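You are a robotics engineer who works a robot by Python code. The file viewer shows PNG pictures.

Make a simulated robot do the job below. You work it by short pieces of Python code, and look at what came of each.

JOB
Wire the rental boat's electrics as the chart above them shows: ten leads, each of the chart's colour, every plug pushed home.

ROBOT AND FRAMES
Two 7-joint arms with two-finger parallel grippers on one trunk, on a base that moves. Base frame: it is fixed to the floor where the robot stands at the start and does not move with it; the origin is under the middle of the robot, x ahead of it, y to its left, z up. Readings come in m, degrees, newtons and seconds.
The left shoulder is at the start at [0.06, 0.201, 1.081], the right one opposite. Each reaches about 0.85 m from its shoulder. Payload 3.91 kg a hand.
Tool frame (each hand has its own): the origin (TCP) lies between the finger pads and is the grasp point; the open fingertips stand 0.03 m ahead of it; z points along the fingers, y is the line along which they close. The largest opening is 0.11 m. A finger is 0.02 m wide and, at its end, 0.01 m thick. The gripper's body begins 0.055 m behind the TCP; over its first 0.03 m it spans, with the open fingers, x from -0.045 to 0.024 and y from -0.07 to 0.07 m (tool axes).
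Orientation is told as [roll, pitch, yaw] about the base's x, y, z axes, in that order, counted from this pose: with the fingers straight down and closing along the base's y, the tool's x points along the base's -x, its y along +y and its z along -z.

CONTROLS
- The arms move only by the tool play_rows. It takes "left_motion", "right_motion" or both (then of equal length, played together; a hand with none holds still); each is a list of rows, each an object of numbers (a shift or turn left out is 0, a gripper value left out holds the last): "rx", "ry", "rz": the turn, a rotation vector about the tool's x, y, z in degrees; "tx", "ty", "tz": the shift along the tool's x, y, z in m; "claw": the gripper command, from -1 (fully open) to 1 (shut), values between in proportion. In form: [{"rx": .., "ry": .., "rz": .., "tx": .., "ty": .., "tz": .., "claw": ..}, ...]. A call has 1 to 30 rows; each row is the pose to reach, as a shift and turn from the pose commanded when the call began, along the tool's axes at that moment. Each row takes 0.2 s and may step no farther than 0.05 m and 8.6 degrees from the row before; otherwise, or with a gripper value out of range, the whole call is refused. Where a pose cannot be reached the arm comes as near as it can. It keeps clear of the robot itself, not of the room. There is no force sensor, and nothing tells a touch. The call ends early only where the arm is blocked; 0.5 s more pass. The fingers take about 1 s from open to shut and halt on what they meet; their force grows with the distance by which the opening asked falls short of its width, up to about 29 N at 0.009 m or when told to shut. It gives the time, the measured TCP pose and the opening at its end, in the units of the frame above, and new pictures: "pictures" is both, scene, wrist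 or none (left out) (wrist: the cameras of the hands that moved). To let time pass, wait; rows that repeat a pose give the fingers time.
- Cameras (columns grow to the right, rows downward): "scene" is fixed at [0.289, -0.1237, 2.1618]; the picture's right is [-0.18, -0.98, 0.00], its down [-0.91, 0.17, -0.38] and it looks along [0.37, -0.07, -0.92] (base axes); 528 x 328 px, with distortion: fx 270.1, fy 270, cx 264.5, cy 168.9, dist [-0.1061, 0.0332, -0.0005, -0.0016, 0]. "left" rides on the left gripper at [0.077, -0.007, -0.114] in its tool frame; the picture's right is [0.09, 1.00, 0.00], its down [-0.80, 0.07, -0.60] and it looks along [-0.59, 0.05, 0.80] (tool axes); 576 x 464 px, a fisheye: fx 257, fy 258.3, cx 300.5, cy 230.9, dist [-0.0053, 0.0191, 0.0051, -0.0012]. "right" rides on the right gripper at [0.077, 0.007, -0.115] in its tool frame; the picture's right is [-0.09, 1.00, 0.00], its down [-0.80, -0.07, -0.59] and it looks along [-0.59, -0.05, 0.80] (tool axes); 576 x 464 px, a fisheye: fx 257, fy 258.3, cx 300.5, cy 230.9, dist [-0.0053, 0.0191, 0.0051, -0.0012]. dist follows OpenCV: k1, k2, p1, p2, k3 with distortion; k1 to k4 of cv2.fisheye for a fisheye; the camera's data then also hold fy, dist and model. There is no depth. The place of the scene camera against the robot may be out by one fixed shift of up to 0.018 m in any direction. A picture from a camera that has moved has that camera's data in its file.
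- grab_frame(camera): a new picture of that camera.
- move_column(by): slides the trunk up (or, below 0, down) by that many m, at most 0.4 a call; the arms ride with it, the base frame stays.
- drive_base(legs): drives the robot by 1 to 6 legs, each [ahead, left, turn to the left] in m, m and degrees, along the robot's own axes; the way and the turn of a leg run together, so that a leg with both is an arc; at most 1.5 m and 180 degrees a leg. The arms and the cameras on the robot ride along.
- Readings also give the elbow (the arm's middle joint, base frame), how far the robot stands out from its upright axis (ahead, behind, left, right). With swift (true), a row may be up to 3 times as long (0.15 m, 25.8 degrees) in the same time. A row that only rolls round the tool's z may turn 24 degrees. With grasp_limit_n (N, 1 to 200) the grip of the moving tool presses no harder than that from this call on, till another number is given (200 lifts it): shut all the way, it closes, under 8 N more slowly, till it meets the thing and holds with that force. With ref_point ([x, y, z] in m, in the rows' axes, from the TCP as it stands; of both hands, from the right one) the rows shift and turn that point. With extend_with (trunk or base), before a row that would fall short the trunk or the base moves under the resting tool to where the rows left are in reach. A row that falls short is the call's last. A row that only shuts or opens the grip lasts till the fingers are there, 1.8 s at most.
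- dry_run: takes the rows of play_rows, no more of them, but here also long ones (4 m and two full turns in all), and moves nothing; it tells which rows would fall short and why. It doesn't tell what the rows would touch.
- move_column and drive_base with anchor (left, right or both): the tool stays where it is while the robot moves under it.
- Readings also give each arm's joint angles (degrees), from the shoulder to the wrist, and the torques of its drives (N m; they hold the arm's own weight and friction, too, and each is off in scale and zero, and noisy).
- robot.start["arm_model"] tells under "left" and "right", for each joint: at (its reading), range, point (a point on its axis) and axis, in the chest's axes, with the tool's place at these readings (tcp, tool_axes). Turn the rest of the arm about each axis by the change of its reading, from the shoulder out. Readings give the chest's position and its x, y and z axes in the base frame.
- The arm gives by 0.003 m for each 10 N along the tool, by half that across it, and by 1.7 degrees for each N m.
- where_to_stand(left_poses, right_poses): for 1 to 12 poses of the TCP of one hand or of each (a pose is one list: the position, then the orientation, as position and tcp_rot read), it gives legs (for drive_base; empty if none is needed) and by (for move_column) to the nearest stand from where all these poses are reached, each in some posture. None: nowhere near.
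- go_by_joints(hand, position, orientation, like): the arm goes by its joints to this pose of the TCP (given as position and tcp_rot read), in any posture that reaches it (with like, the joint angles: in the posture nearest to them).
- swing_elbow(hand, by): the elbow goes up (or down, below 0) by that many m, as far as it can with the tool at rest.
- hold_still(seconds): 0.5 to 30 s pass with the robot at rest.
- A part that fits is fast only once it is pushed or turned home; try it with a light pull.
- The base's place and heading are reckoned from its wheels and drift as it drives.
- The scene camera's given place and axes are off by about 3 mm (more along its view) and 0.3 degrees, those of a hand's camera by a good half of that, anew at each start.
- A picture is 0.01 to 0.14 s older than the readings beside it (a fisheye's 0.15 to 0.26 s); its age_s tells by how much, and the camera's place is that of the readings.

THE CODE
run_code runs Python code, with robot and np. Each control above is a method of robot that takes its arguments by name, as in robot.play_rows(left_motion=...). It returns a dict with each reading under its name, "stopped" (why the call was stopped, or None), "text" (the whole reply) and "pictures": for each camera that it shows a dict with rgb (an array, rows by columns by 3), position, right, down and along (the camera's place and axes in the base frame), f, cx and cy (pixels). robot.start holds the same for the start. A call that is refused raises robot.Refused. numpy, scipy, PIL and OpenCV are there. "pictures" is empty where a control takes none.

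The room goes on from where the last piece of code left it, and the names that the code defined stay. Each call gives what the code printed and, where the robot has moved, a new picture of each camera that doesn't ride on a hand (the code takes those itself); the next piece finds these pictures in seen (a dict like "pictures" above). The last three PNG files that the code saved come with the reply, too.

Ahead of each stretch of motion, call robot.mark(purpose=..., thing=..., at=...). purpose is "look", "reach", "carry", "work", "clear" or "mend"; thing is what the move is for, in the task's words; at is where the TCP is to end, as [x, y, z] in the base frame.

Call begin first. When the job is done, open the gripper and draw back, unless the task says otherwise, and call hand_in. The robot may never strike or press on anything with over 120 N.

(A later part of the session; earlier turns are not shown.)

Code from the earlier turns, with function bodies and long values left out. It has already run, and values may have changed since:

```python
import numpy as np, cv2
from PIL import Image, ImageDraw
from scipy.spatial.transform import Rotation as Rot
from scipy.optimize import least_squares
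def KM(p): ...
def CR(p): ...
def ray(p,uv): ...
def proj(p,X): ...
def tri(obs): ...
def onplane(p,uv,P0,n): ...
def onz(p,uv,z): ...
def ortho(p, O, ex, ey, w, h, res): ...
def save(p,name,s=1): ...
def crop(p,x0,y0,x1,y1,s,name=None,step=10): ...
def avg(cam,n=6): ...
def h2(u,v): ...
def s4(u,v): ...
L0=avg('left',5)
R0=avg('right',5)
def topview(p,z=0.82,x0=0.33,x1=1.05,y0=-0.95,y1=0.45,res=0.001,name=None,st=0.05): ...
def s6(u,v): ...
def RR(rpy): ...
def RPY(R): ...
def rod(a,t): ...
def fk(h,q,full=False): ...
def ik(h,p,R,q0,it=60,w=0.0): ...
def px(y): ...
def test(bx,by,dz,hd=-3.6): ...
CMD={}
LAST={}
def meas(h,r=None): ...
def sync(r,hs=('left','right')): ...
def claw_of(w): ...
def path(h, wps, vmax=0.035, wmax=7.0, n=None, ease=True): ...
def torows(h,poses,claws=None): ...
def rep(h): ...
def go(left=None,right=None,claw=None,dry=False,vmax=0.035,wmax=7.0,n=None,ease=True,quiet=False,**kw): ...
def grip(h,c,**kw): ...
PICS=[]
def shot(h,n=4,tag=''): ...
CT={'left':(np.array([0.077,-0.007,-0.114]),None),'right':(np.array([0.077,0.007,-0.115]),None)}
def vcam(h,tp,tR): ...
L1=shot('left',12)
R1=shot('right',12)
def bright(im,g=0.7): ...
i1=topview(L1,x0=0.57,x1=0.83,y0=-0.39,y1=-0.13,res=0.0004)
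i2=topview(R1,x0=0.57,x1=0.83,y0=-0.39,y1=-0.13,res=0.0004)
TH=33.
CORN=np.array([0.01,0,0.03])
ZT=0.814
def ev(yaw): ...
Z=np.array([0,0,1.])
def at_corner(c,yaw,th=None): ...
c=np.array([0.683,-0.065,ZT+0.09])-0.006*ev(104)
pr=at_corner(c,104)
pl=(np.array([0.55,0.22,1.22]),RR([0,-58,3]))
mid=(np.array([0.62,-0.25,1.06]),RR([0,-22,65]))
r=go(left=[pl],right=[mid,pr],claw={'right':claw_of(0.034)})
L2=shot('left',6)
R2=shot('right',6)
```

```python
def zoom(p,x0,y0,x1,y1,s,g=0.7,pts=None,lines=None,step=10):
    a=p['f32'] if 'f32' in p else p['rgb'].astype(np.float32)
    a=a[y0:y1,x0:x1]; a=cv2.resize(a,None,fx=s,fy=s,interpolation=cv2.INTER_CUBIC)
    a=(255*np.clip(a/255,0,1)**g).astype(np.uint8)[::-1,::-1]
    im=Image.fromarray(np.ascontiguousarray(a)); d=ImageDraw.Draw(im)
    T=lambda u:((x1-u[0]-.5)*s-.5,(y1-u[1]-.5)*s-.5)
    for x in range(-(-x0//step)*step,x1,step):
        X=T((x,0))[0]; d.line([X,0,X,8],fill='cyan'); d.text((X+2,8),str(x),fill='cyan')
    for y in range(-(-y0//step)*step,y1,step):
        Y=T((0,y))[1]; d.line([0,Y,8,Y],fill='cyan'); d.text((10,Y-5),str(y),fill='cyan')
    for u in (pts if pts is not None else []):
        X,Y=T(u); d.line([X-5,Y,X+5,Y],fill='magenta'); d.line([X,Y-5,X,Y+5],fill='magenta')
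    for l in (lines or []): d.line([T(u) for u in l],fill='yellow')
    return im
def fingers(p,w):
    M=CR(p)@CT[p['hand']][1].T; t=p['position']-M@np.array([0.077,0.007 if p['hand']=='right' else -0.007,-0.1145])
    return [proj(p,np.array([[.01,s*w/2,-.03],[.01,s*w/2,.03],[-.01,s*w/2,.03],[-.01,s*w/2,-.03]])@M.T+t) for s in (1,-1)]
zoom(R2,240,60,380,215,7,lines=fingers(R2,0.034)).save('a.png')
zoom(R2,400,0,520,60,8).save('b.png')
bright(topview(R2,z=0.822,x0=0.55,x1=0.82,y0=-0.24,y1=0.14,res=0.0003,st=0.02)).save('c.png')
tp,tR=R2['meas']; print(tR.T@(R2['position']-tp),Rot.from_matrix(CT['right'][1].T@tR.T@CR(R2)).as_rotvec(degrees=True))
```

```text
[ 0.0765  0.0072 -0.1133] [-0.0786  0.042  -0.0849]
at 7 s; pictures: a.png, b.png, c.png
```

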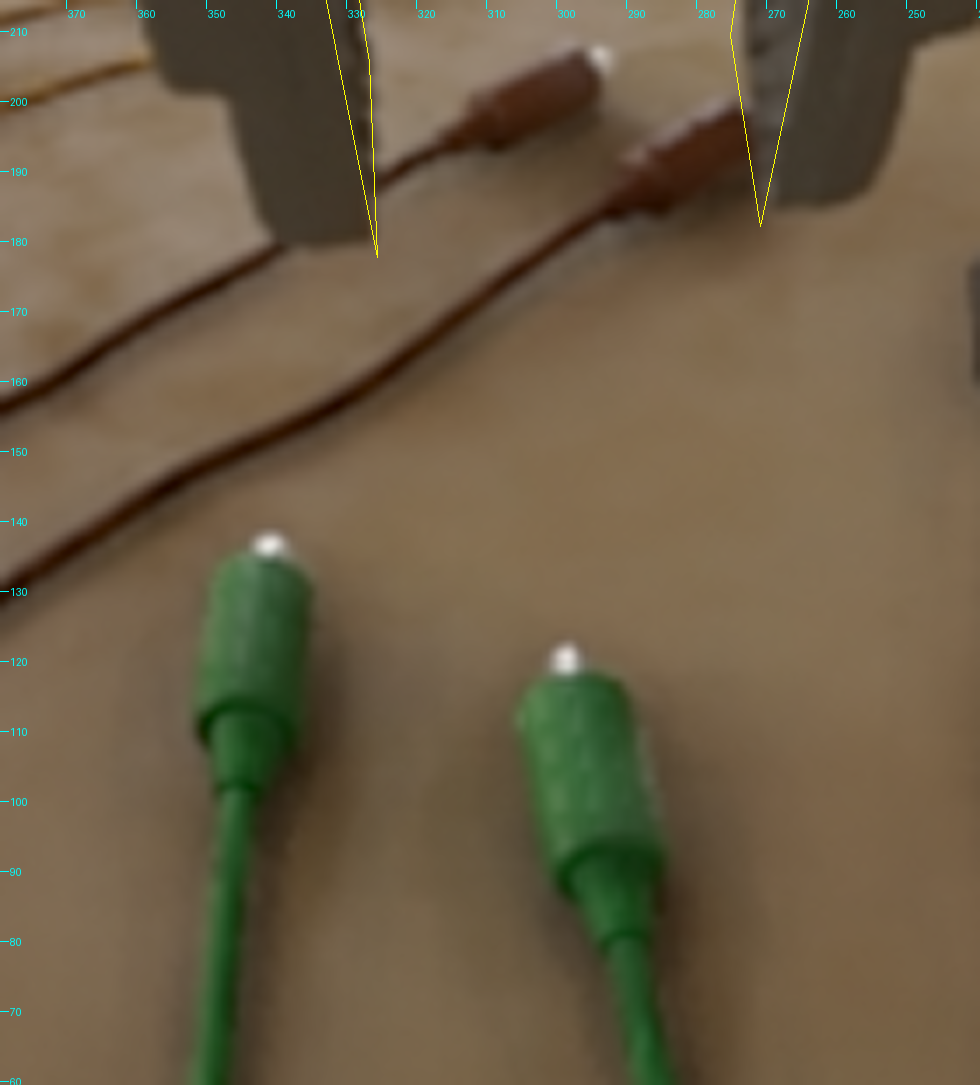

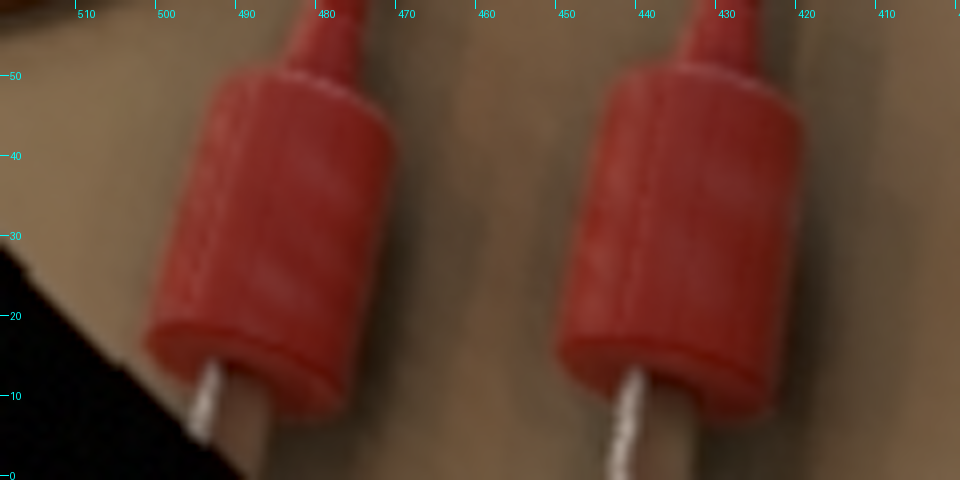

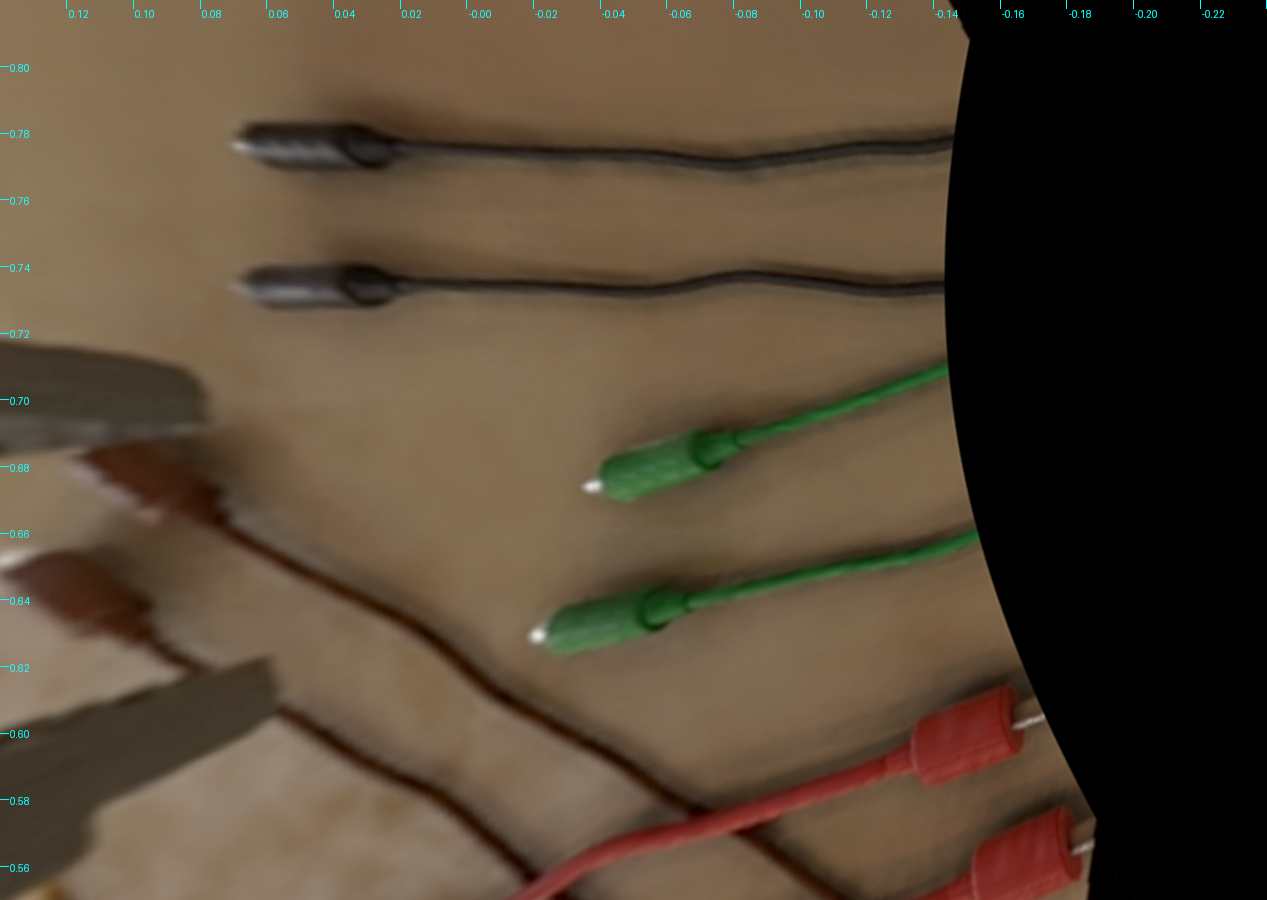

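```python
lib4=r'''
from scipy.ndimage import map_coordinates, gaussian_filter
from scipy.optimize import minimize
def grads(p,sg=0.6):
    k='g%.1f'%sg
    if k not in p:
        a=p['f32'] if 'f32' in p else p['rgb'].astype(np.float32)
        a=255*(a/255)**0.8
        p[k]=np.concatenate([gaussian_filter(a,(sg,sg,0),order=(0,1,0)),gaussian_filter(a,(sg,sg,0),order=(1,0,0))],2)
    return p[k]
def samp(img,uv):
    u=np.clip(uv[:,0],0,img.shape[1]-1.001); v=np.clip(uv[:,1],0,img.shape[0]-1.001)
    i=v.astype(int); j=u.astype(int); a=(v-i)[:,None]; b=(u-j)[:,None]
    return img[i,j]*(1-a)*(1-b)+img[i+1,j]*a*(1-b)+img[i,j+1]*(1-a)*b+img[i+1,j+1]*a*b
def axdir(yaw,pitch=0.): 
    return ev(yaw)*np.cos(np.radians(pitch))+Z*np.sin(np.radians(pitch))
def outline(C,F,a,r,L,n=12):
    # cylinder with its front face centre F, axis a; curves seen from C
    d=C-F; s=d@a; e1=d-s*a; D=np.linalg.norm(e1); e1/=D; e2=np.cross(a,e1); ph=np.arccos(min(r/D,.999))
    P=lambda t,f: F+np.outer(t*np.ones_like(f),a)+r*(np.outer(np.cos(f),e1)+np.outer(np.sin(f),e2))
    t=np.linspace(-L,0,n); near=np.linspace(-ph,ph,n)
    cs={'s1':P(t,np.full(n,ph)),'s2':P(t,np.full(n,-ph)),'front':P(0.,near),'rear':P(-L,near)}
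    if s<-L: cs['b1']=P(-L,np.linspace(ph,ph+0.6,4)); cs['b2']=P(-L,np.linspace(-ph-0.6,-ph,4))
    return cs
def escore(p,cs,sg=0.6,cap=14.,keys=None):
    G=grads(p,sg); tot=0;cnt=0
    ks=[k for k in cs if keys is None or k in keys]; U=proj(p,np.vstack([cs[k] for k in ks])); i=0; Ms=[];Ns=[];Ws=[]
    for k in ks:
        u=U[i:i+len(cs[k])]; i+=len(cs[k]); t=np.diff(u,axis=0); l=np.linalg.norm(t,axis=1)+1e-9
        Ms.append((u[1:]+u[:-1])/2); Ns.append(np.c_[t[:,1],-t[:,0]]/l[:,None])
    M=np.vstack(Ms);N=np.vstack(Ns); g=samp(G,M); e=np.linalg.norm(g[:,:3]*N[:,:1]+g[:,3:]*N[:,1:],axis=1)
    return np.mean(np.log1p(e/(cap*0.5)))
def plug_lines(p,F,a,dm):
    C=np.array(p['position']); ls=[proj(p,c) for c in outline(C,F,a,dm['r'],dm['L']).values()]
    cs=outline(C,F+a*dm['Lp'],a,dm['rp'],dm['Lp']); ls.append(proj(p,cs['front']))
    return ls
def nm(f,x0,st,it=600):
    x0=np.array(x0,float); st=np.array(st,float); n=len(x0)
    r=minimize(lambda y:f(x0+y*st),np.zeros(n),method='Nelder-Mead',options=dict(initial_simplex=np.vstack([np.zeros(n),np.eye(n)]),xatol=0.01,fatol=1e-5,maxiter=it))
    return x0+r.x*st,r.fun
def fit_table(p,F0,yaw0,dm,rng=0.008,dy=(-6,0,6)):
    C=np.array(p['position']); z=F0[2]
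    f=lambda x,sg:-escore(p,outline(C,np.array([x[0],x[1],z]),ev(x[2]),dm['r'],dm['L']),sg)
    g=np.arange(-rng,rng+1e-6,0.0015); c=sorted([(f((F0[0]+i,F0[1]+j,yaw0+k),1.0),(F0[0]+i,F0[1]+j,yaw0+k)) for i in g for j in g for k in dy])
    b=min([nm(lambda x:f(x,0.6),x,[.0007,.0007,2]) for _,x in c[:4]],key=lambda t:t[1])
    return np.array([b[0][0],b[0][1],z]),b[0][2],-b[1]
def zplug(p,F,a,dm,s=8,hw=30,hh=None,extra=None,pts=None,g=0.7):
    u=proj(p,F-a*dm['L']/2).round().astype(int); hh=hh or hw
    x0=int(np.clip(u[0]-hw,0,576-2*hw)); y0=int(np.clip(u[1]-hh,0,464-2*hh))
    return zoom(p,x0,y0,x0+2*hw,y0+2*hh,s,g=g,lines=plug_lines(p,F,a,dm)+(extra or []),pts=pts)
def hcat(ims):
    H=max(i.height for i in ims); o=Image.new('RGB',(sum(i.width for i in ims),H)); x=0
    for i in ims: o.paste(i,(x,0)); x+=i.width
    return o
def vcat(ims):
    W=max(i.width for i in ims); o=Image.new('RGB',(W,sum(i.height for i in ims))); y=0
    for i in ims: o.paste(i,(0,y)); y+=i.height
    return o
'''
open('lib4.py','w').write(lib4); exec(lib4)
# rough: body centres
print(tri([(R2,(294.5,102.5)),(L1,proj(L1,[0.683,-0.064,0.82]))]), tri([(R2,(294.5,102.5)),(R1,proj(R1,[0.685,-0.064,0.82]))]))
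DM=dict(r=0.0068,L=0.024,Lp=0.01,rp=0.0025)
ims=[]
for F0,yaw in (([0.678,-0.053,0.829],104),([0.634,-0.040,0.829],100),([0.776,0.047,0.829],90),([0.734,0.047,0.829],90)):
    F,yw,sc=fit_table(R2,np.array(F0),yaw,DM)
    C=R2['position']
    x,fv=nm(lambda x:-escore(R2,outline(C,np.array([x[0],x[1],F[2]]),ev(x[2]),x[3],x[4])),[F[0],F[1],yw,DM['r'],DM['L']],[.0005,.0005,2,.0004,.001])
    print(F,yw,sc,x,fv)
    ims.append(zplug(R2,np.array([x[0],x[1],F[2]]),ev(x[2]),dict(DM,r=x[3],L=x[4]),hw=20,hh=30))
hcat(ims).save('a.png')
```

```text
(array([ 0.6811, -0.0645,  0.8267]), [array([ 1.5, -1.8]), array([0.6, 0.7])]) (array([ 0.6824, -0.0661,  0.8266]), [array([ 0.2, -3.5]), array([1. , 0.3])])
[ 0.6782 -0.054   0.829 ] 109.16177767063407 1.1291880583471772 [  0.6781  -0.0522 107.4944   0.0061   0.0262] -1.2491585603619164
[ 0.635  -0.0392  0.829 ] 103.65616820281748 1.1755687329803044 [  0.6347  -0.0377 102.9243   0.0064   0.0257] -1.2308259156400951
[0.773  0.0449 0.829 ] 90.97618020623072 1.5406834865986496 [ 0.773   0.0454 91.016   0.0066  0.0243] -1.5538932405447627
[0.7326 0.0439 0.829 ] 92.34863098169998 1.4964967467677688 [ 0.7327  0.045  91.5659  0.0064  0.0252] -1.53987250932595
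at 7 s; pictures: a.png
```

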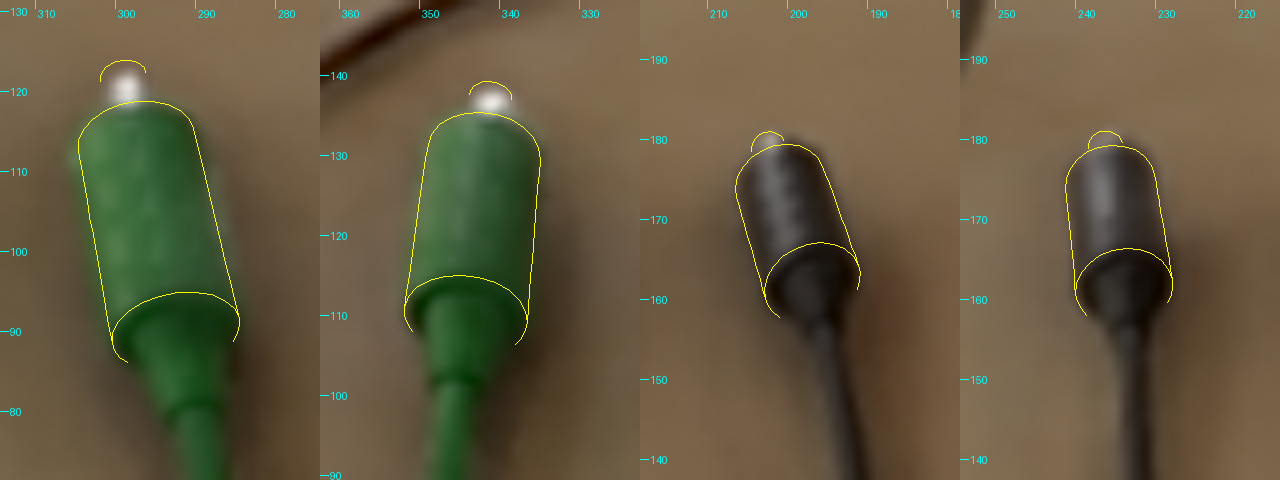

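```python
DM=dict(r=0.0065,L=0.025,Lp=0.0095,rp=0.00275)
F,yw,sc=fit_table(R2,np.array([0.678,-0.051,0.827]),106,DM,rng=0.003); print(F,yw)
ZT=0.8205; BACK=0.0195
def grasp_pose(F,yaw,up,back=None):
    c=np.array([F[0],F[1],ZT+up])-(back or BACK)*ev(yaw); return at_corner(c,yaw)
go(right=[grasp_pose(F,106,0.027)],vmax=0.025)
R3=shot('right',6)
F3,yw3,sc=fit_table(R3,F,106,DM); print(F3,yw3,sc)
def ctr(p,F,yw,dm): return (p,proj(p,F-ev(yw)*dm['L']/2))
print(tri([ctr(R2,F,yw,DM),ctr(R3,F3,yw3,DM)]))
zplug(R3,F3,ev(yw3),DM,s=8,hw=55,hh=55,extra=fingers(R3,0.034)).save('a.png')
tp,tR=R3['meas']; print(tR.T@(R3['position']-tp),Rot.from_matrix(CT['right'][1].T@tR.T@CR(R3)).as_rotvec(degrees=True))
```

```text
[ 0.6776 -0.0516  0.827 ] 108.72684507907508
right t=8.3 [ 0.6842 -0.0775  0.8773] [  0.1 -32.9 106.1] err mm [-1.   0.5 -0.8] w 0.0341 q [-8.0, 81.3, 39.8, 57.5, -32.1, 54.1, -66.1] el [0.5403, -0.4273, 1.1443] stop None
[ 0.6784 -0.0529  0.827 ] 108.50634891716057 1.2164011558465302
(array([ 0.6812, -0.0605,  0.8236]), [array([-0.2,  0. ]), array([ 0.2, -0. ])])
[ 0.0747  0.0074 -0.1142] [-0.0686 -0.1576  0.0973]
at 8 s; pictures: scene, a.png
```

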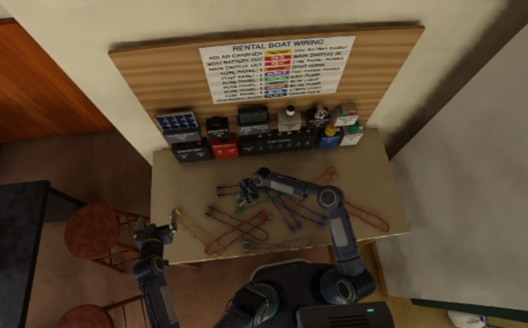

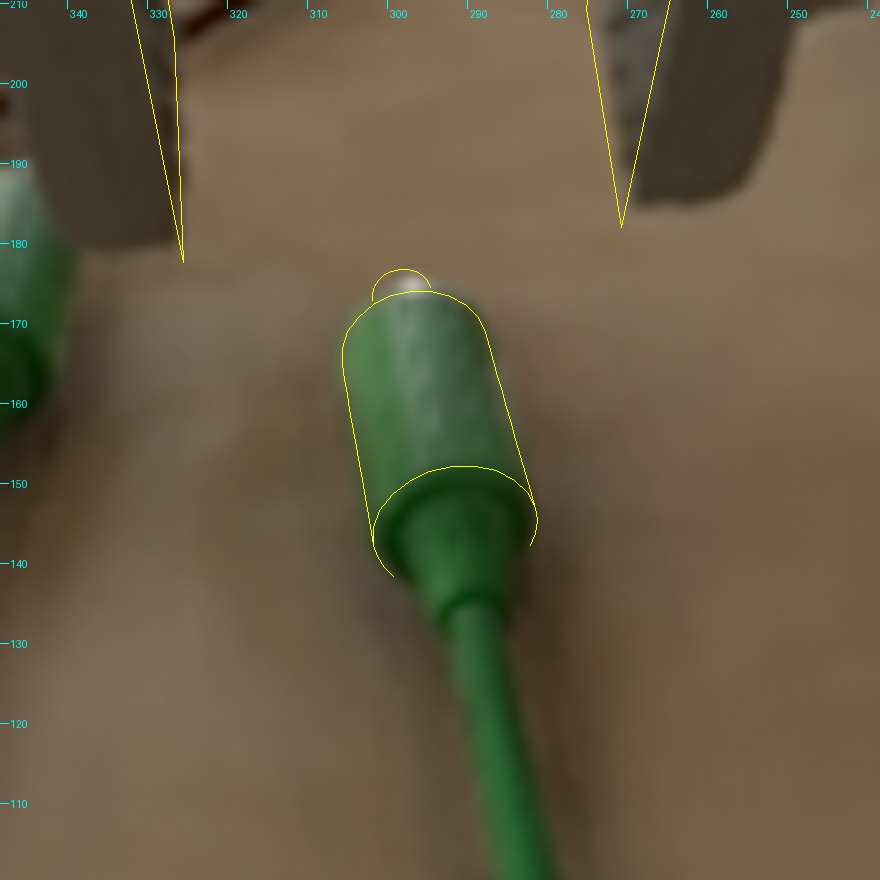

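```python
lib5=r'''
CNOM={'left':np.array([0.077,-0.007,-0.114]),'right':np.array([0.077,0.007,-0.115])}
def mounts():
    for h in CNOM:
        ps=[p for p in PICS if p['hand']==h and 'raw' in p]; seen_={}
        for p in ps: seen_[tuple(p['raw'][0])]=p
        ps=list(seen_.values())
        t=np.mean([p['meas'][1].T@(p['raw'][0]-p['meas'][0]) for p in ps],0)
        R=Rot.from_matrix([p['meas'][1].T@p['raw'][1] for p in ps]).mean().as_matrix()
        CT[h]=((t*len(ps)+CNOM[h]*4)/(len(ps)+4),R)
def fuse(p,wc=0.7):
    h=p['hand']
    if 'raw' not in p: p['raw']=(np.array(p['position']),CR(p))
    t,R=CT[h]; Rc=p['raw'][1]@R.T; pc=p['raw'][0]-Rc@t
    Rt=Rot.from_matrix([Rc,p['meas'][1]]).mean().as_matrix()
    pt=(pc*0.8+p['meas'][0]+wc*p['cmd'][0])/(1.8+wc)
    p['tool']=(pt,Rt); M=Rt@R
    p['position']=pt+Rt@t; p['right'],p['down'],p['along']=M[:,0],M[:,1],M[:,2]
    return p
def look(h,n=6,wc=0.7): return fuse(shot(h,n),wc)
def shift(p,q,x0,y0,x1,y1):
    # image shift of a patch from p to q
    a=cv2.cvtColor(p['f32'],cv2.COLOR_RGB2GRAY); b=cv2.cvtColor(q['f32'],cv2.COLOR_RGB2GRAY)
    T=a[y0:y1,x0:x1]; m=25; X0=max(x0-m,0); Y0=max(y0-m,0)
    res=cv2.matchTemplate(b[Y0:y1+m,X0:x1+m],T,cv2.TM_CCOEFF_NORMED); _,mx,_,(j,i)=cv2.minMaxLoc(res)
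    W=np.array([[1,0,X0+j],[0,1,Y0+i]],np.float32)
    try: mx,W=cv2.findTransformECC(T,b,W,cv2.MOTION_TRANSLATION,(3,50,1e-5),None,1)
    except Exception as e: pass
    return np.array([W[0,2]-x0,W[1,2]-y0]),round(float(mx),3)
'''
open('lib5.py','w').write(lib5); exec(lib5)
for p in PICS:
    if p['hand']!='scene': p['raw']=(np.array(p['position']),CR(p))
mounts(); print(CT)
uv2=ctr(R2,F,yw,DM)[1]; uv3=ctr(R3,F3,yw3,DM)[1]
for p in PICS: fuse(p)
print(tri([(R2,uv2),(R3,uv3)]))
go(right=[grasp_pose([0.6782,-0.051],108,0.0015)],vmax=0.012)
R4=look('right')
F4,yw4,sc=fit_table(R4,np.array([0.6782,-0.051,0.826]),108,DM,rng=0.005); print(F4,yw4,sc)
uv4=ctr(R4,F4,yw4,DM)[1]
print(tri([(R2,uv2),(R3,uv3),(R4,uv4)]), tri([(R2,uv2),(R4,uv4)])); print(LAST['r']['right_joint torques'])
zplug(R4,F4,ev(yw4),DM,s=8,hw=55,hh=45,extra=fingers(R4,0.034)).save('a.png')
```

```text
{'left': (array([ 0.0763, -0.0071, -0.1136]), array([[ 0.0881, -0.8015, -0.5915],
       [ 0.9961,  0.0703,  0.0532],
       [-0.001 , -0.5938,  0.8046]])), 'right': (array([ 0.0767,  0.0072, -0.1147]), array([[-0.0872, -0.8017, -0.5914],
       [ 0.9962, -0.071 , -0.0506],
       [-0.0014, -0.5935,  0.8048]]))}
(array([ 0.6813, -0.0596,  0.8215]), [array([-0.3,  0. ]), array([ 0.4, -0. ])])
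right t=9.4 [ 0.6857 -0.0762  0.8533] [  0.3 -32.8 107.8] err mm [-1.   0.9  0.7] w 0.0341 q [-8.0, 84.9, 39.7, 54.1, -32.3, 55.1, -69.7] el [0.5448, -0.4192, 1.1233] stop None
[ 0.6801 -0.0557  0.826 ] 108.13063620880556 1.22786652613726
(array([ 0.6812, -0.0583,  0.8203]), [array([-0.5,  0.2]), array([ 0.1, -0.3]), array([0.6, 0.1])]) (array([ 0.6811, -0.0582,  0.8201]), [array([-0.5,  0.1]), array([ 0.6, -0.1])])
[-6.81, -19.02, 5.09, -2.57, 0.55, -0.21, -0.01]
at 9 s; pictures: scene, a.png
```

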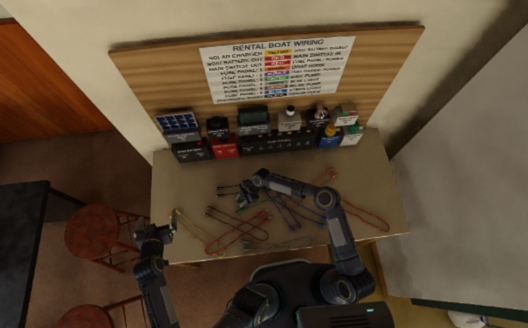

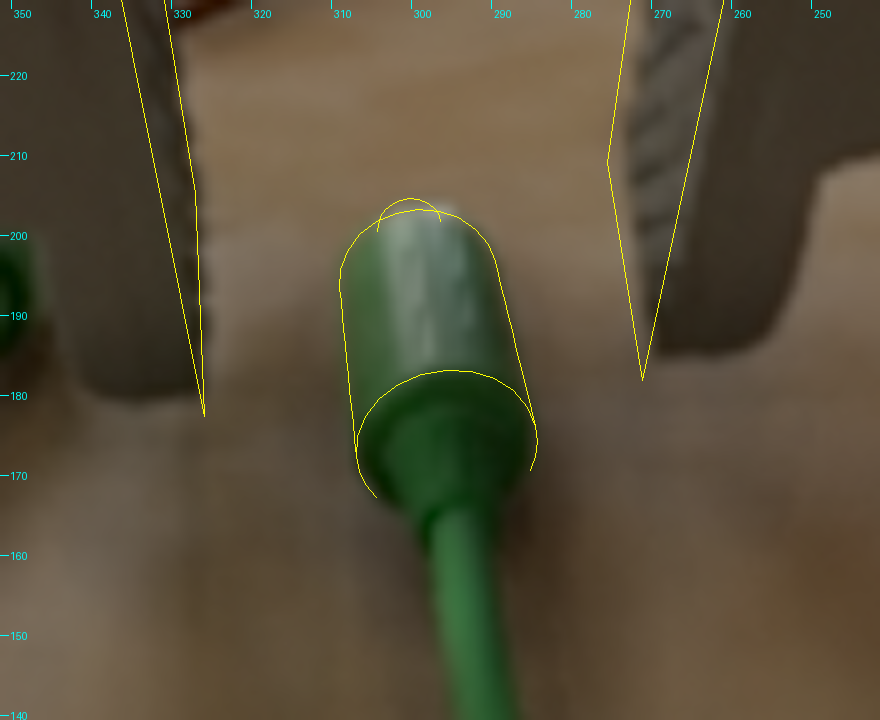

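```python
ZT=0.8135; DM=dict(r=0.0068,L=0.026,Lp=0.0095,rp=0.00275)
Fg=np.array([0.6812,-0.0583,0.8203])+0.013*ev(108)
go(right=[grasp_pose(Fg,108,0.0012,0.020)],vmax=0.006)
R5=look('right')
F5,yw5,sc=fit_table(R5,Fg,108,DM,rng=0.004); print(Fg,F5,yw5,sc)
uv5=ctr(R5,F5,yw5,DM)[1]
print(tri([(R2,uv2),(R3,uv3),(R4,uv4),(R5,uv5)])); print(LAST['r']['right_joint torques'])
zplug(R5,F5,ev(yw5),DM,s=8,hw=55,hh=45,extra=fingers(R5,0.034)).save('a.png')
```

```text
right t=10.2 [ 0.6856 -0.0747  0.851 ] [  0.1 -32.7 107.8] err mm [-0.2 -2.2  5.7] w 0.0338 q [-8.4, 85.4, 39.5, 53.6, -32.4, 54.7, -69.7] el [0.5435, -0.418, 1.1207] stop None
[ 0.6772 -0.0459  0.8203] [ 0.6763 -0.0434  0.8203] 107.30521454632736 1.1241667093360885
(array([ 0.6815, -0.06  ,  0.822 ]), [array([-0.5, -0. ]), array([0.2, 0.1]), array([0.8, 1. ]), array([-0.4, -1.1])])
[-7.13, -12.96, 3.05, -1.65, 0.16, -0.56, -0.01]
at 10 s; pictures: scene, a.png
```

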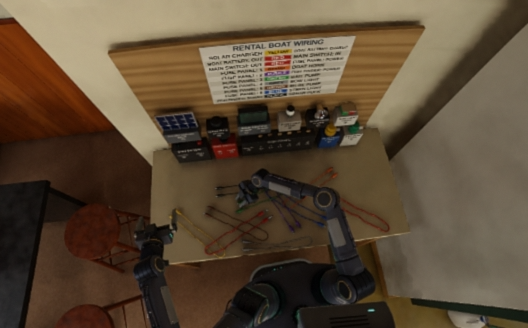

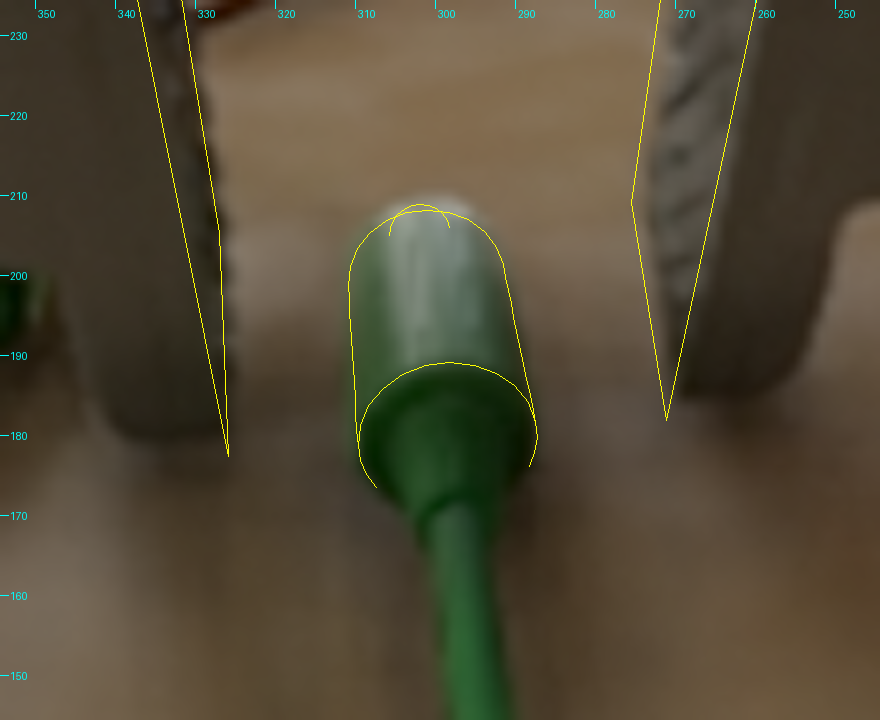

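```python
ZT=0.8205; DM=dict(r=0.0065,L=0.025,Lp=0.0095,rp=0.00275)
fuse(R5,0)
F5,yw5,sc=fit_table(R5,np.array([0.679,-0.054,0.827]),108,DM,rng=0.004); print(F5,yw5,sc)
p0,R0_=CMD['right']
tgt=grasp_pose(F5,108,0.001,0.020)
go(right=[(np.array([0.6857,-0.0745,0.8525]),R0_),tgt],vmax=0.008,ease=False)
R6=look('right'); print(LAST['r']['right_joint torques'])
F6,yw6,sc=fit_table(R6,F5,108,DM,rng=0.003); print(F6,yw6,sc)
zplug(R6,F6,ev(yw6),DM,s=8,hw=55,hh=45,extra=fingers(R6,0.034)).save('a.png')
R1=PICS[3]; L1=PICS[2]
hcat([zoom(R1,370,165,440,260,8,lines=fingers(R1,0.1101)),zoom(R1,165,180,235,275,8,lines=fingers(R1,0.1101))]).save('b.png')
hcat([zoom(R4,315,165,385,260,8,lines=fingers(R4,0.0341)),zoom(R4,215,170,285,265,8,lines=fingers(R4,0.0341))]).save('c.png')
```

```text
[ 0.6787 -0.0524  0.827 ] 107.46603769298247 1.149910206262035
right t=11.1 [ 0.6852 -0.0774  0.8527] [  0.3 -32.8 107.8] err mm [-2.1  1.6  0.6] w 0.0344 q [-7.9, 84.9, 39.5, 54.3, -32.2, 54.9, -69.8] el [0.5466, -0.4219, 1.1243] stop None
[-6.09, -19.16, 4.99, -2.19, 0.53, -0.2, 0.0]
[ 0.6783 -0.0527  0.827 ] 107.34881169297658 1.1773229391708766
at 11 s; pictures: scene, a.png, b.png, c.png
```

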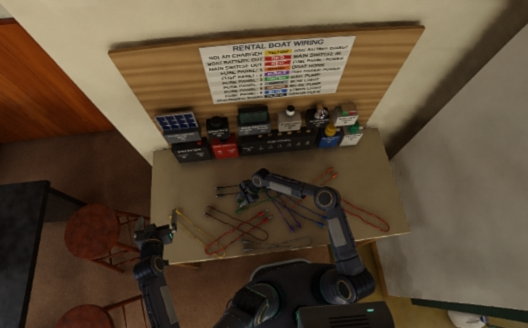

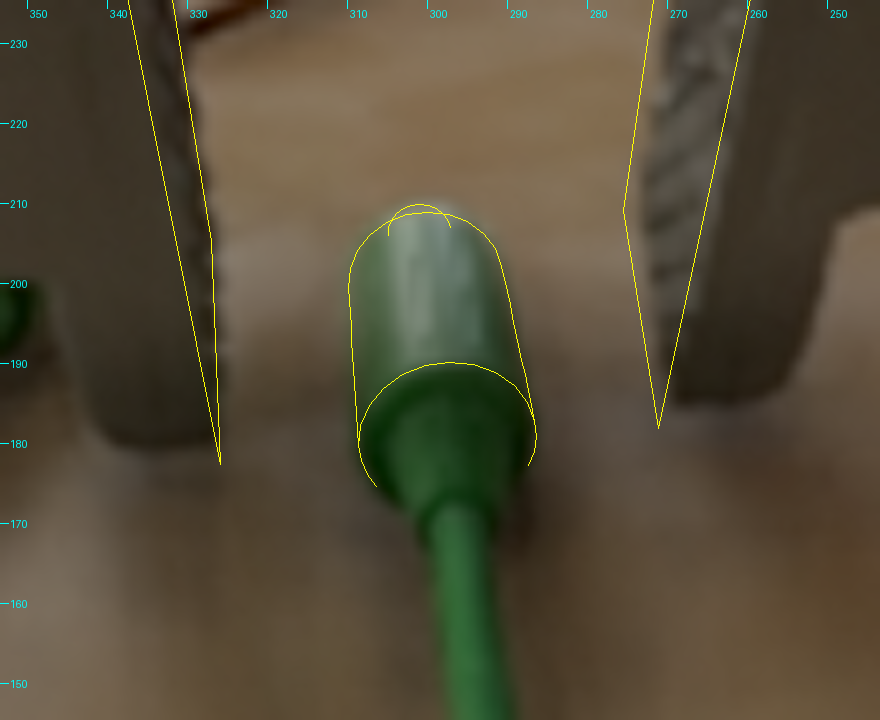

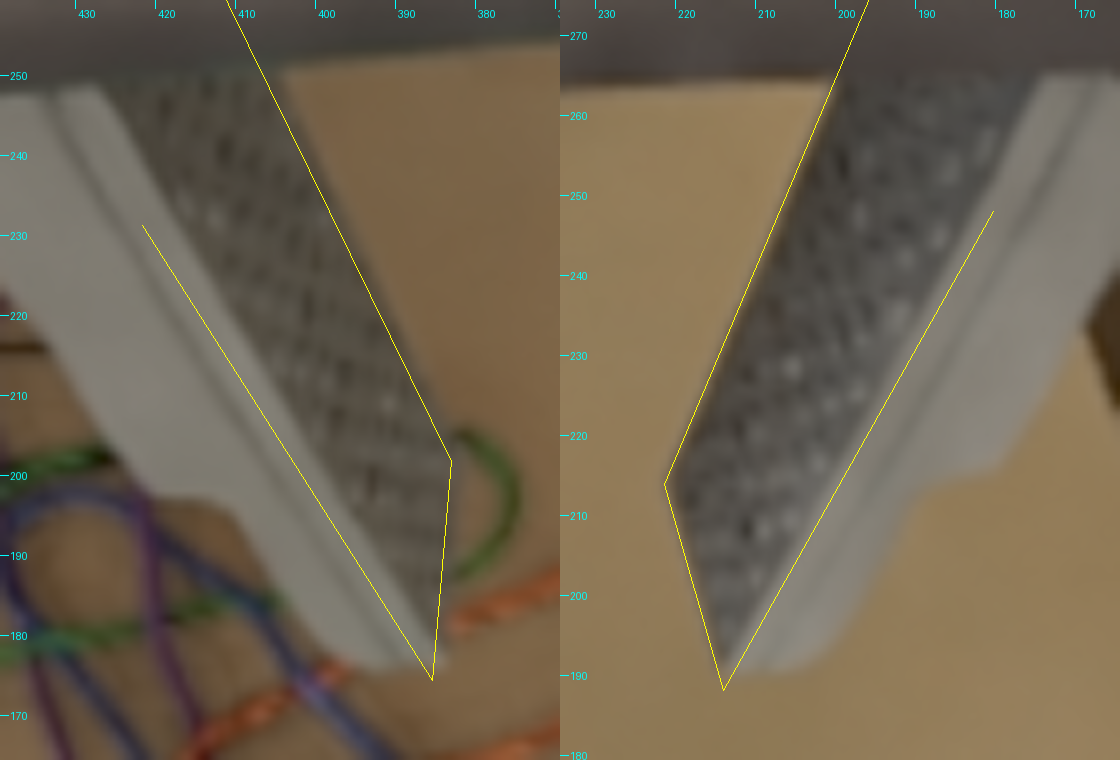

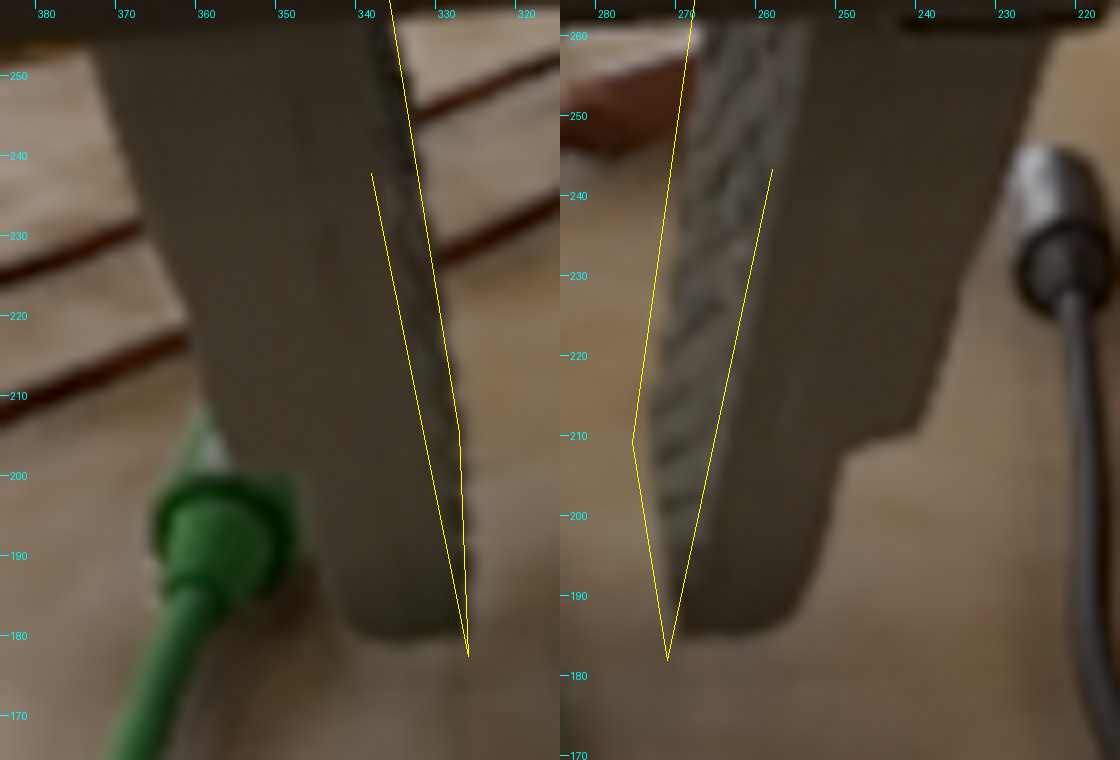

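```python
def gmask(p):
    m=np.zeros((464,576),np.uint8); cv2.circle(m,(300,231),285,255,-1)
    cv2.fillPoly(m,[np.array([(115,255),(200,255),(210,170),(385,165),(400,240),(465,240),(505,370),(490,410),(430,440),(430,464),(170,464),(170,430),(98,380)])],0)
    if p.get('w',0.11)>0.06: cv2.fillPoly(m,[np.array([(130,270),(190,170),(230,170),(230,270)]),np.array([(375,165),(410,165),(465,250),(375,260)])],0)
    return m
sift=cv2.SIFT_create(4000,contrastThreshold=0.012)
def feats(p):
    if 'kp' not in p:
        g=cv2.cvtColor((255*(p['f32']/255)**0.6).astype(np.float32),cv2.COLOR_RGB2GRAY).astype(np.uint8)
        k,d=sift.detectAndCompute(g,gmask(p)); p['kp']=np.array([x.pt for x in k])-0.25; p['de']=d
    return p['kp'],p['de']
def match(p,q,tol=2.5):
    (k1,d1),(k2,d2)=feats(p),feats(q); out=[]
    for m,n in cv2.BFMatcher().knnMatch(d1,d2,k=2):
        if m.distance<0.75*n.distance:
            a,b=ray(p,k1[m.queryIdx]),ray(q,k2[m.trainIdx]); t=q['position']-p['position']; nn=np.cross(t,a); nn/=np.linalg.norm(nn)
            if abs(nn@b)*257<tol: out.append((k1[m.queryIdx],k2[m.trainIdx]))
    return np.array(out)
def relpose(p,q,M):
    A=ray(p,M[:,0]); B=ray(q,M[:,1]); t0=q['position']-p['position']
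    def f(x):
        t=t0+x[3:]*1e-3; b=Rot.from_rotvec(x[:3],degrees=True).apply(B); n=np.cross(t,A); n/=np.linalg.norm(n,axis=1)[:,None]
        return np.r_[np.sum(n*b,1)*257/0.25,x[:3]/0.15,x[3:]/0.8]
    r=least_squares(f,np.zeros(6),loss='soft_l1'); return r.x,np.median(np.abs(r.fun[:-6]))*0.25
for a,b in ((R2,R3),(R3,R4),(R2,R4)):
    M=match(a,b); print(len(M),relpose(a,b,M),b['position']-a['position'],b['cmd'][0]-a['cmd'][0])
q0=None
for p in (R2,R3,R4,R5,R6): print(p['cmd'][0],p['meas'][0],p['raw'][0]-p['raw'][1]@CT['right'][1].T@CT['right'][0],RPY(p['meas'][1]).round(1),RPY(p['raw'][1]@CT['right'][1].T).round(2))
vcat([bright(topview(p,z=z,x0=0.61,x1=0.80,y0=-0.12,y1=0.08,res=0.0006,st=0.02)) for z in (0.8205,) for p in (R2,)]).size
rows=[hcat([bright(topview(p,z=z,x0=0.61,x1=0.80,y0=-0.12,y1=0.08,res=0.0006,st=0.02)) for p in (L1,R1,R2,R3)]) for z in (0.8205,0.827)]
vcat(rows).save('a.png')
```

```text
72 (array([ 0.0734, -0.1575, -0.3874, -1.3972, -0.8668, -0.0221]), np.float64(0.32403715768728536)) [ 0.0029  0.0012 -0.0567] [-0.0012  0.0006 -0.0565]
118 (array([-0.1021, -0.0942, -0.0843, -0.4508,  0.5979, -0.0389]), np.float64(0.4302583707433993)) [ 0.0059  0.0019 -0.0245] [ 0.0015  0.0009 -0.0255]
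41 (array([ 0.0711,  0.0452, -0.2828, -0.1908, -0.1066, -0.0237]), np.float64(0.26791917045533203)) [ 0.0089  0.0031 -0.0812] [ 0.0003  0.0014 -0.082 ]
[ 0.6864 -0.0785  0.9346] [ 0.6862 -0.0767  0.9358] [ 0.6857 -0.0758  0.9348] [  0.2 -33.2 103.7] [  0.11 -33.23 103.91]
[ 0.6852 -0.078   0.8781] [ 0.6842 -0.0775  0.8773] [ 0.6837 -0.0757  0.878 ] [  0.1 -32.9 106.1] [  0.13 -32.91 105.99]
[ 0.6867 -0.0771  0.8526] [ 0.6857 -0.0762  0.8533] [ 0.6868 -0.0753  0.8535] [  0.3 -32.8 107.8] [  0.24 -32.93 107.66]
[ 0.6858 -0.0725  0.8453] [ 0.6856 -0.0747  0.851 ] [ 0.687  -0.0726  0.8501] [  0.1 -32.7 107.8] [ -0.04 -32.85 107.73]
[ 0.6873 -0.079   0.8521] [ 0.6852 -0.0774  0.8527] [ 0.6865 -0.0764  0.8519] [  0.3 -32.8 107.8] [  0.26 -32.99 107.79]
at 11 s; pictures: a.png
```

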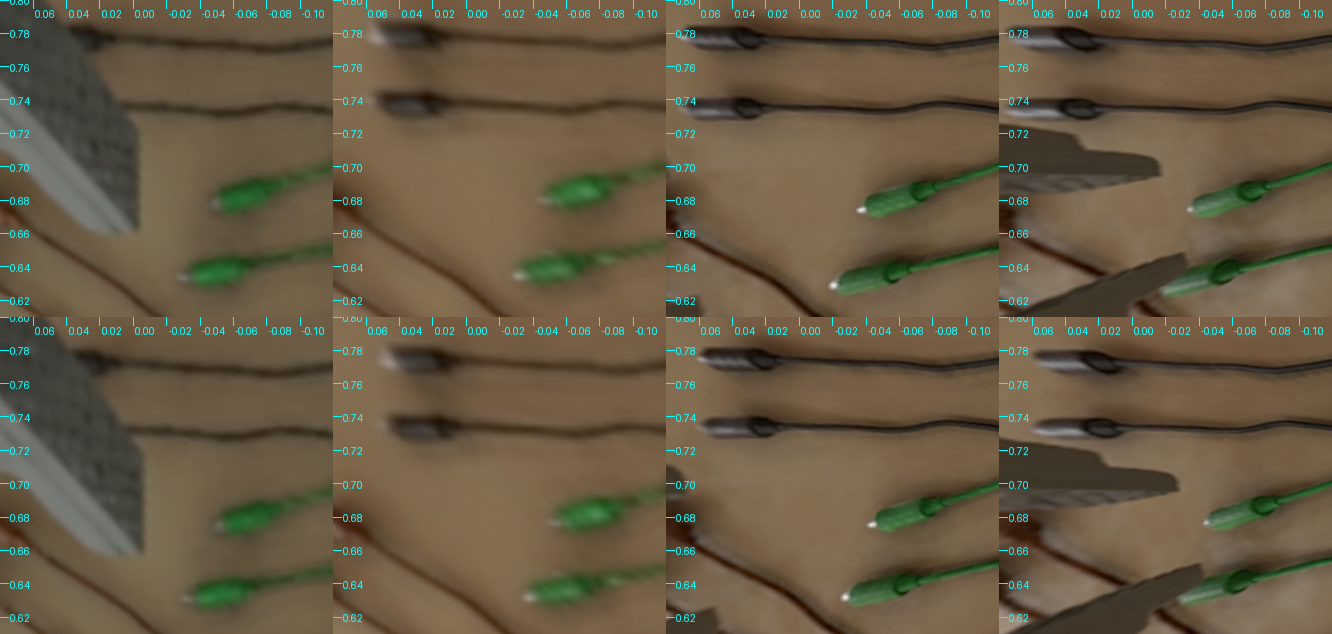

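```python
def calib(h,obs):
    t0,R0_=CNOM[h],CT0[h][1]
    def f(x):
        M=R0_@Rot.from_rotvec(x[3:],degrees=True).as_matrix(); c=dict(L0,position=t0+x[:3]*1e-3,right=M[:,0],down=M[:,1],along=M[:,2])
        return np.r_[np.concatenate([(proj(c,X)-uv)/0.4 for X,uv in obs]),x[:3]/1.7,x[3:]/0.17]
    r=least_squares(f,np.zeros(6)); print(r.x,r.fun[:-6]*0.4)
    return t0+r.x[:3]*1e-3,R0_@Rot.from_rotvec(r.x[3:],degrees=True).as_matrix()
mounts(); CT0=dict(CT); print(CT0['right'][0],CT0['left'][0])
CAL=dict(CT0)
CAL['right']=calib('right',[([.01,.05505,.03],(384.3,176.4)),([.01,-.05505,.03],(213.3,190.2)),([.01,.01705,.03],(325.3,180)),([.01,-.01705,.03],(269.7,185))])
def fuse(p,wc=0.5):
    h=p['hand']
    if 'raw' not in p: p['raw']=(np.array(p['position']),CR(p))
    t,R=CT0[h]; Rc=p['raw'][1]@R.T; pc=p['raw'][0]-Rc@t
    Rt=Rot.from_matrix([Rc,p['meas'][1]]).mean().as_matrix()
    pt=(pc+p['meas'][0]+wc*p['cmd'][0])/(2+wc)
    t,R=CAL[h]; p['tool']=(pt,Rt); M=Rt@R
    p['position']=pt+Rt@t; p['right'],p['down'],p['along']=M[:,0],M[:,1],M[:,2]
    return p
def look(h,n=6,wc=0.5): return fuse(shot(h,n),wc)
def fingers(p,w=None):
    t,M=p['tool']; w=w or p['w']
    return [proj(p,np.array([[.01,s*w/2,-.03],[.01,s*w/2,.03],[-.01,s*w/2,.03],[-.01,s*w/2,-.03]])@M.T+t) for s in (1,-1)]
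for p in PICS: fuse(p)
fuse(R5,0)
def relgrip(p,F,yw):
    t,M=p['tool']; c=t+M@CORN; a=ev(RPY(M)[2]); l=np.cross(Z,a); m=F-ev(yw)*0.0125
    return 'face ahead %.1f, mid left %.1f, corner up %.1f mm, dyaw %.1f'%((F-c)@a*1e3,(m-c)@l*1e3,(c[2]-ZT)*1e3,(yw-RPY(M)[2]+180)%360-180)
for p in (R2,R3,R4,R5,R6):
    F6,yw6,sc=fit_table(p,np.array([0.679,-0.054,0.827]),108,DM,rng=0.004); print(F6,yw6,sc,relgrip(p,F6,yw6))
```

```text
[ 0.0766  0.0068 -0.1143] [ 0.0763 -0.0071 -0.1136]
[1.3733 0.8577 1.2536 0.0524 0.0153 0.0333] [ 0.1179  0.329  -0.0644  0.3943 -0.3885 -0.1207  0.3583 -0.6444]
[ 0.6777 -0.0548  0.827 ] 108.65875639906875 1.2071984185896567 face ahead 15.4, mid left 1.5, corner up 84.1 mm, dyaw 4.8
[ 0.6789 -0.0578  0.827 ] 108.78145554849462 1.2018220667712403 face ahead 12.0, mid left -1.1, corner up 26.7 mm, dyaw 2.7
[ 0.6806 -0.0607  0.827 ] 108.5266785850996 1.2109937575454195 face ahead 8.6, mid left 0.2, corner up 2.2 mm, dyaw 0.8
[ 0.6792 -0.0565  0.827 ] 107.30469199054968 1.1553235216890012 face ahead 10.8, mid left 1.4, corner up -0.6 mm, dyaw -0.5
[ 0.6785 -0.0564  0.827 ] 107.4309809946258 1.1859658298534104 face ahead 14.5, mid left 0.6, corner up 1.2 mm, dyaw -0.4
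at 11 s; pictures: none, as the robot has not moved
```

```python
Ra=look('right'); print(Ra['age_s'],shift(R6,Ra,280,160,316,212),Ra['raw'][0]-R6['raw'][0])
r=robot.hold_still(seconds=0.5); LAST['r']=r; rep('right')
Rb=look('right'); print(Rb['age_s'],shift(R6,Rb,280,160,316,212),Rb['raw'][0]-R6['raw'][0])
for p in (R4,R5): print(p['age_s'],'plug',shift(R6,p,280,160,316,212),'other green',shift(R6,p,348,175,368,203),'black',shift(R6,p,205,215,228,245),'far',shift(R6,p,480,230,540,290),shift(R6,p,50,200,120,300))
```

```text
0.21 (array([-0.0052, -0.0038], dtype=float32), 1.0) [0. 0. 0.]
right t=11.6 [ 0.6853 -0.0777  0.8528] [  0.3 -32.7 107.9] err mm [-2.   1.3  0.7] w 0.0344 q [-7.9, 84.8, 39.5, 54.3, -32.2, 55.0, -69.8] el [0.5466, -0.4219, 1.1243] stop None
0.189 (array([-0.3101, -0.0336], dtype=float32), 0.994) [ 0.0002 -0.0003  0.0001]
0.187 plug (array([-1.6543, -6.0488], dtype=float32), 0.981) other green (array([-1.6924, -6.4807], dtype=float32), 0.945) black (array([-0.1204, -4.6796], dtype=float32), 0.992) far (array([ 2.3414, -1.1017], dtype=float32), 0.974) (array([ 1.5359, -2.7326], dtype=float32), 0.991)
0.19 plug (array([ 0.8568, -0.6694], dtype=float32), 0.983) other green (array([ 1.8107, -0.5672], dtype=float32), 0.976) black (array([-0.0346, -0.1767], dtype=float32), 0.994) far (array([ 0.5068, -0.0428], dtype=float32), 0.986) (array([-0.4756, -0.0389], dtype=float32), 0.994)
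at 12 s; pictures: scene
```

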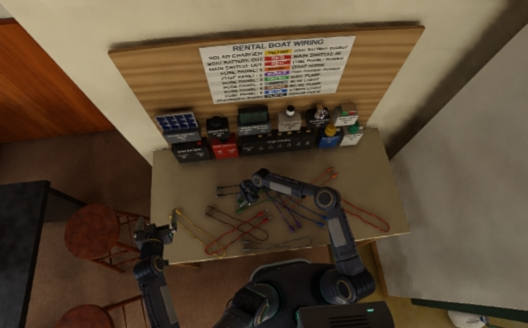

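```python
def nudge(h,d,dR=None,about=None,**kw):
    p,R=CMD[h]; p=p+np.array(d,float)
    if dR is not None:
        c=p+R@about; R=dR@R; p=c-R@about
    return go(**{h:[(p,R)]},**kw)
def rest(s=0.5):
    r=robot.hold_still(seconds=s); LAST['r']=r; return r
nudge('right',-0.0055*ev(107.7)+0.0004*ev(197.7),ease=False,n=2)
grip('right',1.0)
rest()
R7=look('right'); print(LAST['r']['right_joint torques'],LAST['r']['right_grip_width'])
F7,yw7,sc=fit_table(R7,F6,108,DM,rng=0.004); print(F7,yw7,sc,relgrip(R7,F7,yw7))
zplug(R7,F7,ev(yw7),DM,s=10,hw=40,hh=40,extra=fingers(R7)).save('a.png')
```

```text
right t=12.3 [ 0.6876 -0.0823  0.8525] [  0.2 -32.8 107.9] err mm [-1.   2.1  0.4] w 0.0344 q [-7.3, 84.6, 39.5, 54.6, -32.2, 55.0, -70.3] el [0.5422, -0.4252, 1.123] stop None
right t=13.3 [ 0.6872 -0.0824  0.8526] [  0.  -33.2 108. ] err mm [-1.4  2.   0.5] w 0.0128 q [-7.0, 84.5, 39.7, 55.0, -32.1, 54.7, -70.5] el [0.5435, -0.4259, 1.1251] stop None
[-6.43, -18.88, 4.9, -2.39, 0.46, -0.29, 0.03] 0.0128
[ 0.679  -0.0555  0.827 ] 106.71019729286475 1.0047282108952493 face ahead 20.5, mid left -0.2, corner up 1.4 mm, dyaw -1.3
at 14 s; pictures: scene, a.png
```

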